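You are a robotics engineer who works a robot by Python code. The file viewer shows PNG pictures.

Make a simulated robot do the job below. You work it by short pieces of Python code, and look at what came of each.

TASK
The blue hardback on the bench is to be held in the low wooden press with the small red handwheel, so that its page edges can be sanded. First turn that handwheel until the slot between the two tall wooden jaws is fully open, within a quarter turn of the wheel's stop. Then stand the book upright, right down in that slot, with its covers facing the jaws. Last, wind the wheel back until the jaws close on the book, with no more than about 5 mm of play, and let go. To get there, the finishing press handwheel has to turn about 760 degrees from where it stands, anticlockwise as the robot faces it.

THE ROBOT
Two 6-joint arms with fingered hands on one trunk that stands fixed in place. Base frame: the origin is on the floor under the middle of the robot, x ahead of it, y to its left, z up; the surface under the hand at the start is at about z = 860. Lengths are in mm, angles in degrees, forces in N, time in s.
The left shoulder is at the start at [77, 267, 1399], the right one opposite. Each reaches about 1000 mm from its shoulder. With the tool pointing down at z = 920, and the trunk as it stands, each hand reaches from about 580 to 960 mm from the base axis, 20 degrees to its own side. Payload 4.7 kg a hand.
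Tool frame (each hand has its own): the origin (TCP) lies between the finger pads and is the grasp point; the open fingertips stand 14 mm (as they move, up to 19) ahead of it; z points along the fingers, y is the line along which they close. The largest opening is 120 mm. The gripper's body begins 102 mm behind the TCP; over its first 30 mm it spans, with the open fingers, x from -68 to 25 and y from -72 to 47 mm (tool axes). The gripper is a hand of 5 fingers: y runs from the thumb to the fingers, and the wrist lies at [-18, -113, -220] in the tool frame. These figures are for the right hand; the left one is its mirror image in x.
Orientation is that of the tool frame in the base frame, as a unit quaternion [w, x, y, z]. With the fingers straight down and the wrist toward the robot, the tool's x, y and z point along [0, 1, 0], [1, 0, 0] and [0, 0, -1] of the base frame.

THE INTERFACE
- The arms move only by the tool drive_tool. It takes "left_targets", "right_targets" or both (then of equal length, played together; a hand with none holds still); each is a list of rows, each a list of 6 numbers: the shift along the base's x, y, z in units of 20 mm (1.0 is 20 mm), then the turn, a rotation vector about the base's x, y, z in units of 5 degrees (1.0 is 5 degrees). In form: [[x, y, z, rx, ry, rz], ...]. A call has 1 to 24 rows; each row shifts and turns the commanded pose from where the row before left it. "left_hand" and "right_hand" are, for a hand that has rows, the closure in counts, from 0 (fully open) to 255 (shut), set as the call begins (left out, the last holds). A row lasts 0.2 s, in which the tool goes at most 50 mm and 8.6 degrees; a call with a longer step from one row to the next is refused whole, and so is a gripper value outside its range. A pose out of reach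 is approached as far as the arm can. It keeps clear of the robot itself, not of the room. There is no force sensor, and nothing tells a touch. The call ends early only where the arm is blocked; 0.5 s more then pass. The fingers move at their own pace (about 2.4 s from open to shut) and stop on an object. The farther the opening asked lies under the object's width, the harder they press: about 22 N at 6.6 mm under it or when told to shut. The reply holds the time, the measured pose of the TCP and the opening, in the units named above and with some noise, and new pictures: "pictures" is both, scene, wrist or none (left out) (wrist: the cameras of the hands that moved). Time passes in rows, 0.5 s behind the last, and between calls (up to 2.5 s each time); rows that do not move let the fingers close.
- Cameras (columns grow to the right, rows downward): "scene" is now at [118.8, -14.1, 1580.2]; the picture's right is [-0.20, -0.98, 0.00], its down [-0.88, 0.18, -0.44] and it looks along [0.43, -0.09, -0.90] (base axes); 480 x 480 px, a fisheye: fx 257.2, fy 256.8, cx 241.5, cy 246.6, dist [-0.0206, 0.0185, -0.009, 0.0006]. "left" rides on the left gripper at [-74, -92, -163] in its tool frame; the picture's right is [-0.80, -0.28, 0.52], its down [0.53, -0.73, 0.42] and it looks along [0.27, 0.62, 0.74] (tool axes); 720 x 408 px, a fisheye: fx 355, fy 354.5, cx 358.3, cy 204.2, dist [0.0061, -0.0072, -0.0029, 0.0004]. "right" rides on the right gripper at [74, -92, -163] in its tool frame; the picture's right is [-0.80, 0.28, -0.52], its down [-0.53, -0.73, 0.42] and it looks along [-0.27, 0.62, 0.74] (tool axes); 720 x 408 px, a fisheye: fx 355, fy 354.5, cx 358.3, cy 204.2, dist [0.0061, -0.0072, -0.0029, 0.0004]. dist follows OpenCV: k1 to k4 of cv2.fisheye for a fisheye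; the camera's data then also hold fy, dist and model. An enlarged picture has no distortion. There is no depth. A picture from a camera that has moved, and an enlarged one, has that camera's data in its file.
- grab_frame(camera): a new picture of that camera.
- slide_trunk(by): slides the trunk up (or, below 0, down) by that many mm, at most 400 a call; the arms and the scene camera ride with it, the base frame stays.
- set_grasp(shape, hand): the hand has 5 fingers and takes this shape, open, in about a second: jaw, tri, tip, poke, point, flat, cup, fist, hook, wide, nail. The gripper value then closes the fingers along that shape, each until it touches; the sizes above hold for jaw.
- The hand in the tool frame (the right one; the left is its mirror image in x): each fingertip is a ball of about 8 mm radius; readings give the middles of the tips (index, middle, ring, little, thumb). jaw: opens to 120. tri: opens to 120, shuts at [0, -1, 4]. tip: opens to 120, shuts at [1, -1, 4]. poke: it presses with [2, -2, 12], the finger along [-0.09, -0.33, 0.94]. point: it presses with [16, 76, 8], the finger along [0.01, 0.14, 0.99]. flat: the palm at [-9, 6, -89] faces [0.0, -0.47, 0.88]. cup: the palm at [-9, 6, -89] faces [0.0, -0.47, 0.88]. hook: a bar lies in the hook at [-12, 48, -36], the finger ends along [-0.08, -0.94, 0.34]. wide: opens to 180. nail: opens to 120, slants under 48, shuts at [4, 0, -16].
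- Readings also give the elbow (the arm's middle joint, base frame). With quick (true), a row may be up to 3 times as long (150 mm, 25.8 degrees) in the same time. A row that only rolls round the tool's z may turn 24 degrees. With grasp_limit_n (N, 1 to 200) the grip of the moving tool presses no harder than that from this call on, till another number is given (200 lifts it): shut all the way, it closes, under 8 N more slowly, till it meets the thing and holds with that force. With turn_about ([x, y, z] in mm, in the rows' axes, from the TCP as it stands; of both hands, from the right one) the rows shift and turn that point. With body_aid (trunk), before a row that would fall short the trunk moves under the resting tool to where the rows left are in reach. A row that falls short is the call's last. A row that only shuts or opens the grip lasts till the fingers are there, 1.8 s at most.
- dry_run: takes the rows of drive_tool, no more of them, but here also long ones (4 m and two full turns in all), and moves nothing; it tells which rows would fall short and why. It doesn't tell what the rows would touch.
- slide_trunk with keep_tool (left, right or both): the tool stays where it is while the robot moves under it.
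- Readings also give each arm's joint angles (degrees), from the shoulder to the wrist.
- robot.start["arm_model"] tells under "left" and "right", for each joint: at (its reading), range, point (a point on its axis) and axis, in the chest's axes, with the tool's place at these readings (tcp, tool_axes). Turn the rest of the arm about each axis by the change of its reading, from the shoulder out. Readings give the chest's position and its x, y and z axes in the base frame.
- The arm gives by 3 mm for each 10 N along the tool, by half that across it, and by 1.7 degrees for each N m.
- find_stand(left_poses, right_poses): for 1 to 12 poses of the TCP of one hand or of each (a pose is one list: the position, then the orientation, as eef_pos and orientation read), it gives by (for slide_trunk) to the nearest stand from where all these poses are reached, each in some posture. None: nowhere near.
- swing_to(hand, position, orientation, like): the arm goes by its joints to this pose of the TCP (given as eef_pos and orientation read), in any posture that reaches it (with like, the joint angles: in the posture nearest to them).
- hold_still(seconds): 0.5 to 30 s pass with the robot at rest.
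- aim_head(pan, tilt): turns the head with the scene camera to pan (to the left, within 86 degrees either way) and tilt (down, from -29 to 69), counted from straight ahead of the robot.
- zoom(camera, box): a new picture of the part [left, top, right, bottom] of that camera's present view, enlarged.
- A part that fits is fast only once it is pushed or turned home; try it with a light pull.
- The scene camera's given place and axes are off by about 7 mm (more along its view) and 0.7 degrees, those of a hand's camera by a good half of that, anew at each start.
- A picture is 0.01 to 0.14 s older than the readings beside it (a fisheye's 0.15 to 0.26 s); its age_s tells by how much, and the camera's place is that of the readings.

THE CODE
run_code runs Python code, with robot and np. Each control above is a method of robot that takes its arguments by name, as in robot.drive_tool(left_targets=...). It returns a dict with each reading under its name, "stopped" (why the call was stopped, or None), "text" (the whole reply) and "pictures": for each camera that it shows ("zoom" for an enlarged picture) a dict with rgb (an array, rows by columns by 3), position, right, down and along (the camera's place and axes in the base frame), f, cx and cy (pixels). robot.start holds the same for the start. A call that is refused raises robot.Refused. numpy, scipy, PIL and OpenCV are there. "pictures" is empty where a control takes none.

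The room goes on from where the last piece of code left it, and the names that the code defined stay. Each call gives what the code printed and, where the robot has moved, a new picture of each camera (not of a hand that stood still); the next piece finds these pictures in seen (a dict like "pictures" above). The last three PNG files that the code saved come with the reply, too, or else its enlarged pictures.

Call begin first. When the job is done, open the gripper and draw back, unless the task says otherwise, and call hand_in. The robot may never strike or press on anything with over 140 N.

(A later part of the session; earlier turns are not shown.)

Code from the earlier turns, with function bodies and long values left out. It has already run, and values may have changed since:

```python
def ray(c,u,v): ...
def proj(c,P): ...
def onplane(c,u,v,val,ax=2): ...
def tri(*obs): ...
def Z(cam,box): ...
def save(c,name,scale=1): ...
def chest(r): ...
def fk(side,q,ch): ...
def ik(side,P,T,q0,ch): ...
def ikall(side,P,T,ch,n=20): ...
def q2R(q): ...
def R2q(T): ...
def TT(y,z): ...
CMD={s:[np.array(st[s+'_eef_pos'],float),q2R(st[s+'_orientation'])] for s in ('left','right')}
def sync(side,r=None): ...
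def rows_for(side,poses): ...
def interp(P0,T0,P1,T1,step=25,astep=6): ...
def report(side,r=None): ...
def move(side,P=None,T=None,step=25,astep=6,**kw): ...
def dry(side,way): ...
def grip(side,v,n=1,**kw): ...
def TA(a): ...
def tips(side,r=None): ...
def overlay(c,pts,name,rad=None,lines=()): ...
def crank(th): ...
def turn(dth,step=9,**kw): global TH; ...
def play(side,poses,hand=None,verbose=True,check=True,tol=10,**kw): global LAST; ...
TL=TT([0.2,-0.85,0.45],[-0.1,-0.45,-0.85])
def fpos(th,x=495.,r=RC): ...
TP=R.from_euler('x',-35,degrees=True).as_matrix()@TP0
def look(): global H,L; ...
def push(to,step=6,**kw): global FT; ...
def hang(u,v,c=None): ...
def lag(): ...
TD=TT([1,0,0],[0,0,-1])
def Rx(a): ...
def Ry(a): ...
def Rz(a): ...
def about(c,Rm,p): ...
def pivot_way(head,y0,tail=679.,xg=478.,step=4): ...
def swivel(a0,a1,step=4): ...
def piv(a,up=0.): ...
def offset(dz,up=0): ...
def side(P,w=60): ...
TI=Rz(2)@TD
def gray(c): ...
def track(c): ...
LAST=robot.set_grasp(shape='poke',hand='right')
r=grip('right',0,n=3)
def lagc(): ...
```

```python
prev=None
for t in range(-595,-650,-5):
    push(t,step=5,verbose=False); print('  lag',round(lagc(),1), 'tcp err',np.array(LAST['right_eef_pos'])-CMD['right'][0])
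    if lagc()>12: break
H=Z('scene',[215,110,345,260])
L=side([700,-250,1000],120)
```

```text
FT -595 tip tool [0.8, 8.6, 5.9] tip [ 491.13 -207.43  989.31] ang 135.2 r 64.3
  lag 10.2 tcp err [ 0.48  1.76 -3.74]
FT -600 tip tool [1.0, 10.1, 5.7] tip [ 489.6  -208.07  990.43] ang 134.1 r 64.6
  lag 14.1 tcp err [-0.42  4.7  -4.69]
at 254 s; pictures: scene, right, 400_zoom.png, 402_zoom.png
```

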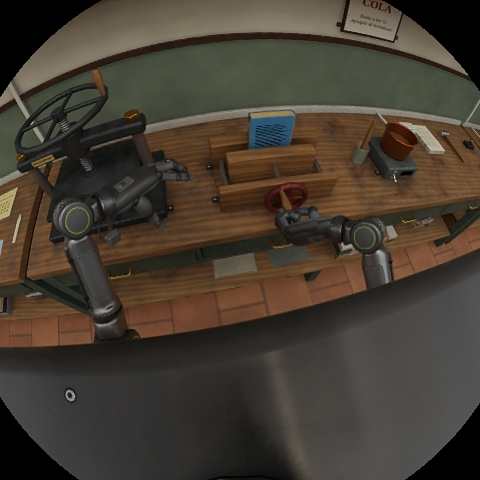

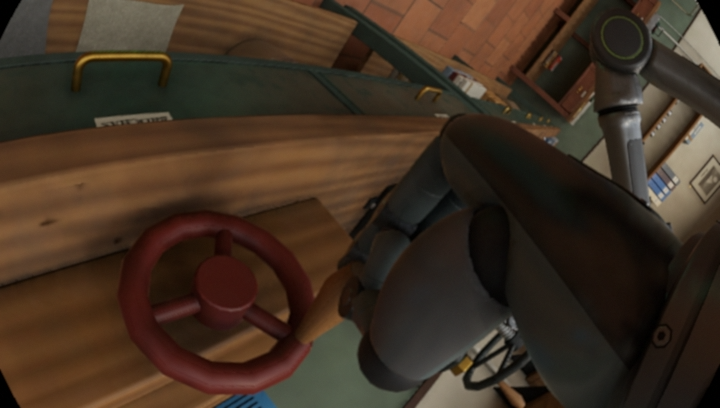

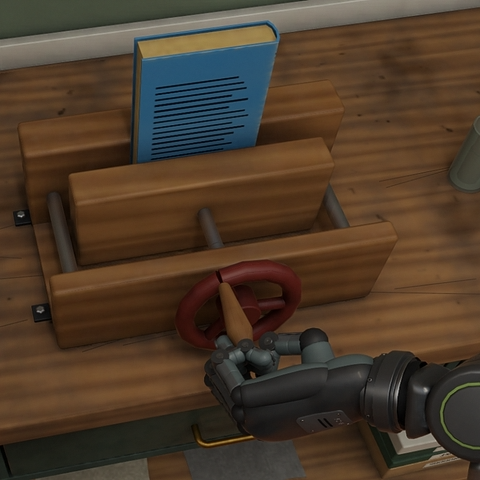

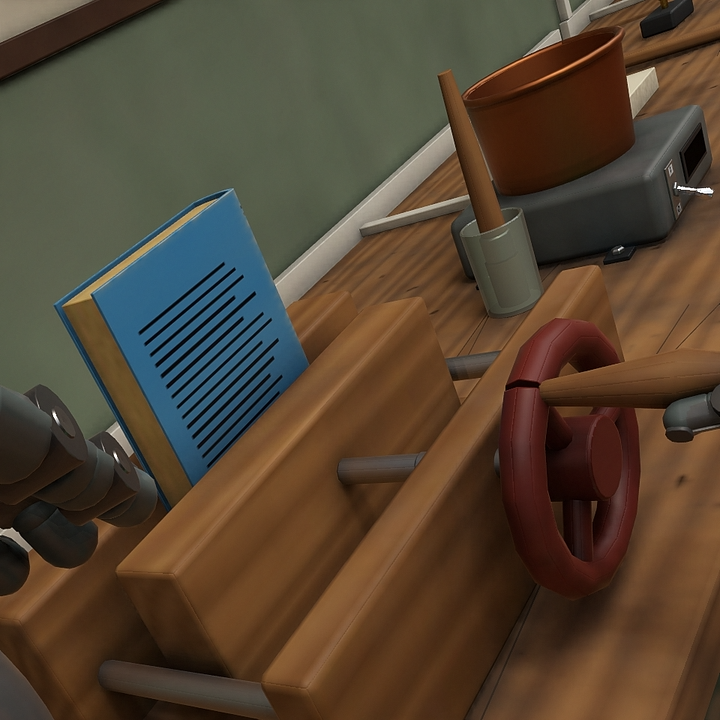

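```python
push(-572,step=6)
move('right',fpos(-572,415),TP,step=12)
move('right',[410,-340,1020],TA(60))
move('right',[430,-400,1100],TA(30))
LAST=robot.set_grasp(shape='jaw',hand='right'); grip('right',0,verbose=False)
move('right',[560,-480,1200],TD)
move('right',[850,-500,1200],TD)
c=robot.grab_frame(camera='right')['pictures']['right']
u,v=proj(c,[772,-330,984]); print(u,v)
G=Z('right',[int(max(0,u-70)),int(min(408,v+70)-140),int(max(0,u-70)+140),int(min(408,v+70))])
```

```text
right pos [ 486.6 -198.4  982. ] err [-1.12  1.07  0.58] aerr [-0.   -0.37 -0.17] gap 0.0 q [-12.1, 9.2, 0.0, 131.0, 49.6, -72.4, -148.5] stop None
FT -572 tip tool [2.9, -1.0, 2.8] tip [ 489.31 -200.31  979.5 ] ang 146.0 r 63.5
right pos [ 411.6 -198.9  981. ] err [-0.62  0.57 -0.42] aerr [ 0.07 -0.14  0.01] gap 0.0 q [-22.8, 7.9, 0.0, 137.8, 51.2, -71.9, -152.7] stop None
right pos [ 408.3 -339.4 1018.2] err [-1.7  0.6 -1.8] aerr [ 0.27 -0.   -0.24] gap 0.0 q [-27.0, 45.3, 0.0, 135.7, 70.2, -35.5, -101.4] stop None
right pos [ 429.8 -399.8 1099.4] err [-0.2  0.2 -0.6] aerr [-0.03  0.09  0.11] gap 0.0 q [-11.7, 79.1, 0.0, 132.4, 93.3, -45.7, -70.1] stop None
right pos [ 560.6 -479.7 1196. ] err [ 0.6  0.3 -4. ] aerr [ 0.08 -0.08 -0.  ] gap 112.8 q [20.0, 70.0, 0.0, 121.8, 61.6, -86.2, 35.2] stop None
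right pos [ 850.3 -500.8 1197.6] err [ 0.3 -0.8 -2.4] aerr [0.16 0.   0.  ] gap 112.8 q [57.6, 40.4, 0.0, 58.2, 35.7, -82.9, -3.6] stop None
79.206273290512 306.4370321811855
at 272 s; pictures: scene, right, 419_zoom.png
```

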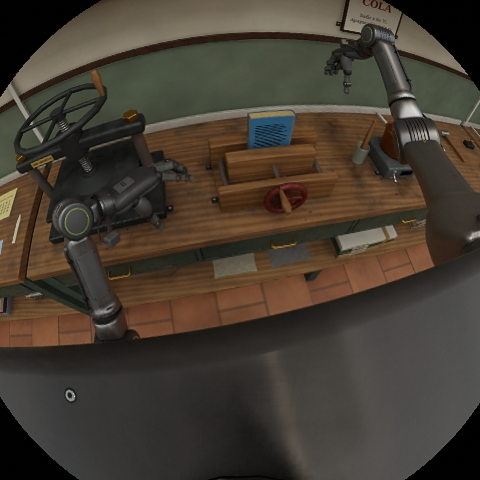

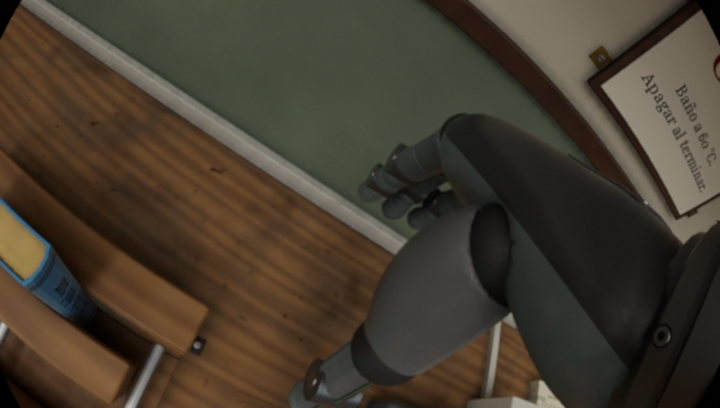

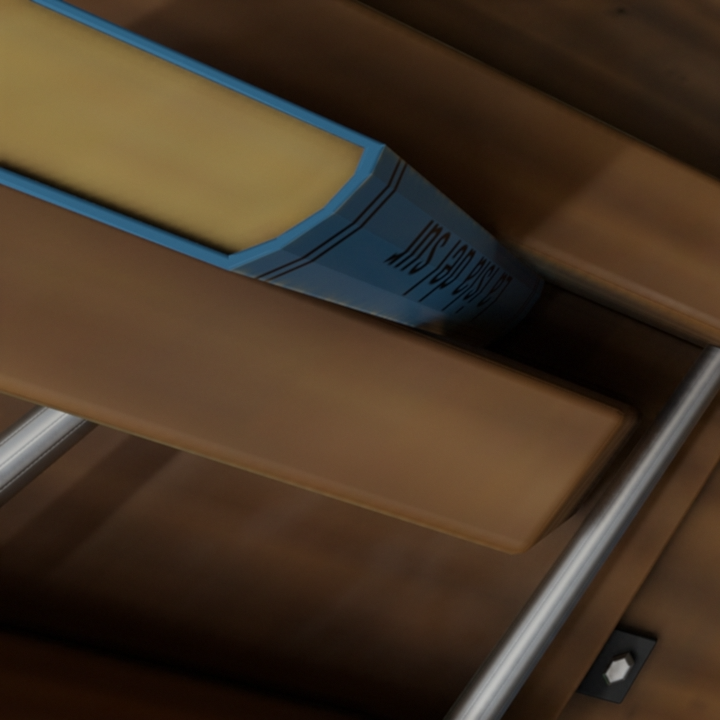

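```python
print('moving jaw inner edge',onplane(G,560,374,982),'rear jaw inner edge',onplane(G,620,308,982))
print('book top corners',onplane(G,228,268,1118),onplane(G,384,145,1118))
move('right',[560,-520,1180],TD)
move('right',[490,-530,1140],TD)
move('left',[430,150,1060],Rz(15)@TL)
LAST=robot.hold_still(seconds=3)
S=Z('scene',[195,95,355,245])
S2=Z('scene',[330,105,450,215])
G=Z('right',[0,0,330,280])
```

```text
moving jaw inner edge [ 755.89 -373.7   982.  ] rear jaw inner edge [ 784.26 -375.87  982.  ]
book top corners [ 753.75 -321.86 1118.  ] [ 788.51 -322.6  1118.  ]
right pos [ 559.4 -520.2 1177.2] err [-0.6 -0.2 -2.8] aerr [ 0.24 -0.08  0.  ] gap 112.8 q [14.1, 74.7, 0.0, 117.4, 63.8, -76.8, 31.3] stop None
right pos [ 490.3 -530.  1136.9] err [ 0.3  0.  -3.1] aerr [0.16 0.   0.  ] gap 112.8 q [-7.3, 90.0, 0.0, 124.9, 62.3, -54.3, 41.7] stop None
left pos [ 429.4  150.5 1060. ] err [-0.6  0.5  0. ] aerr [ 0.16 -0.07  0.19] gap 119.6 q [4.4, 23.1, 0.0, 130.8, 76.3, -81.7, -24.8] stop None
at 287 s; pictures: scene, right, left, 428_zoom.png, 429_zoom.png, 430_zoom.png
```

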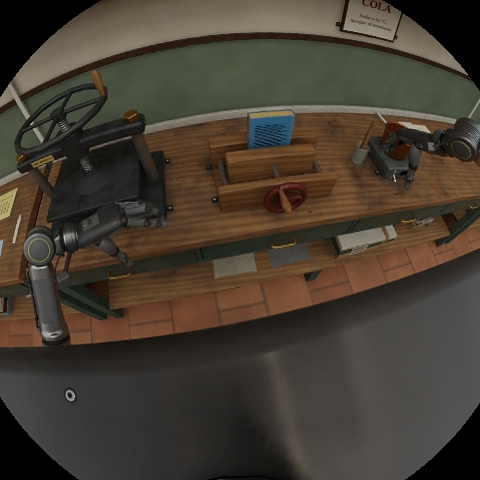

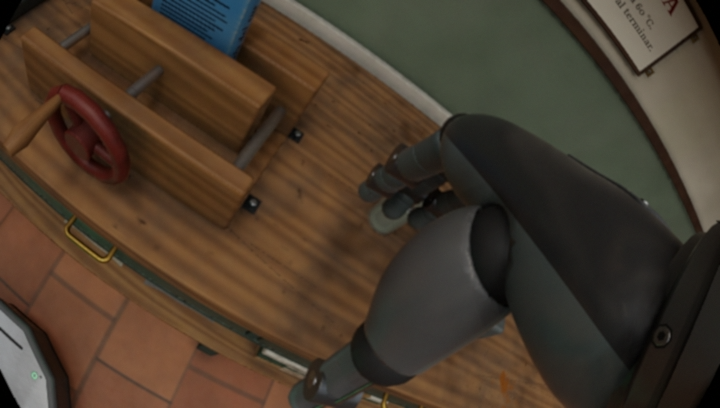

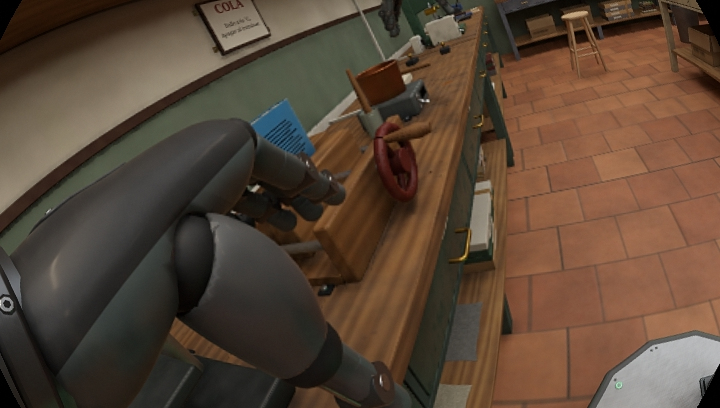

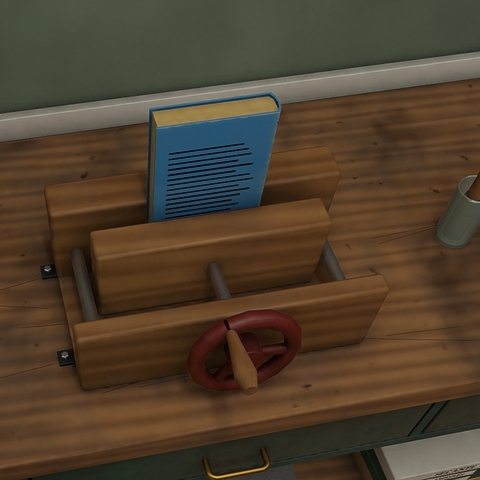

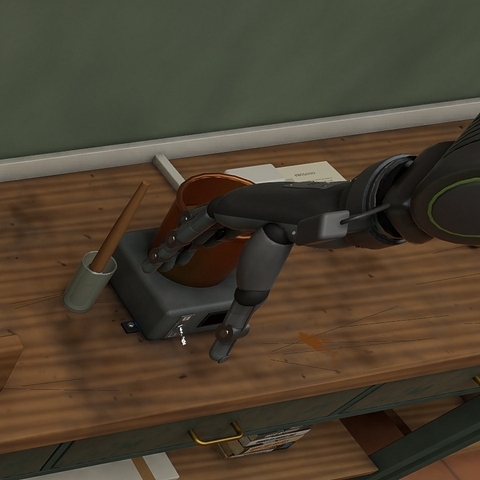

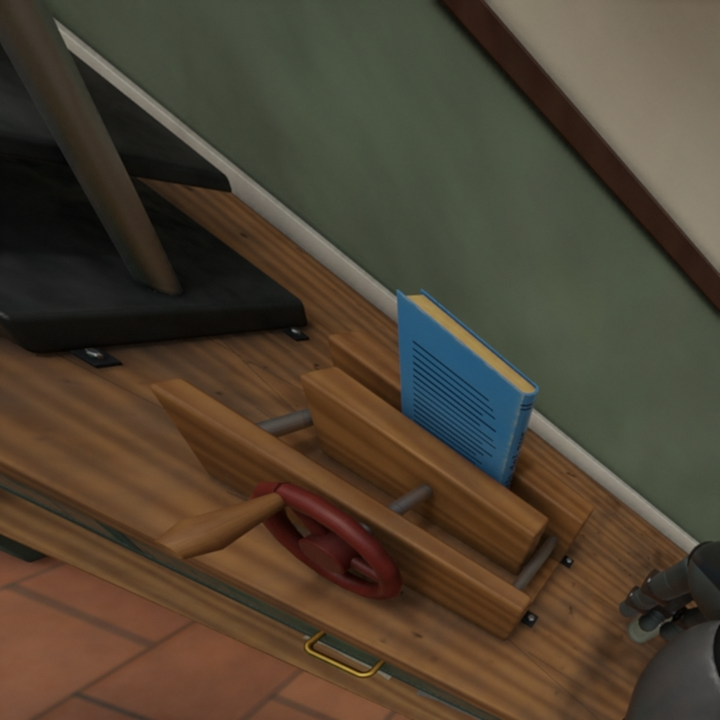

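Request:
hand_in()

```text
Handed in.
```

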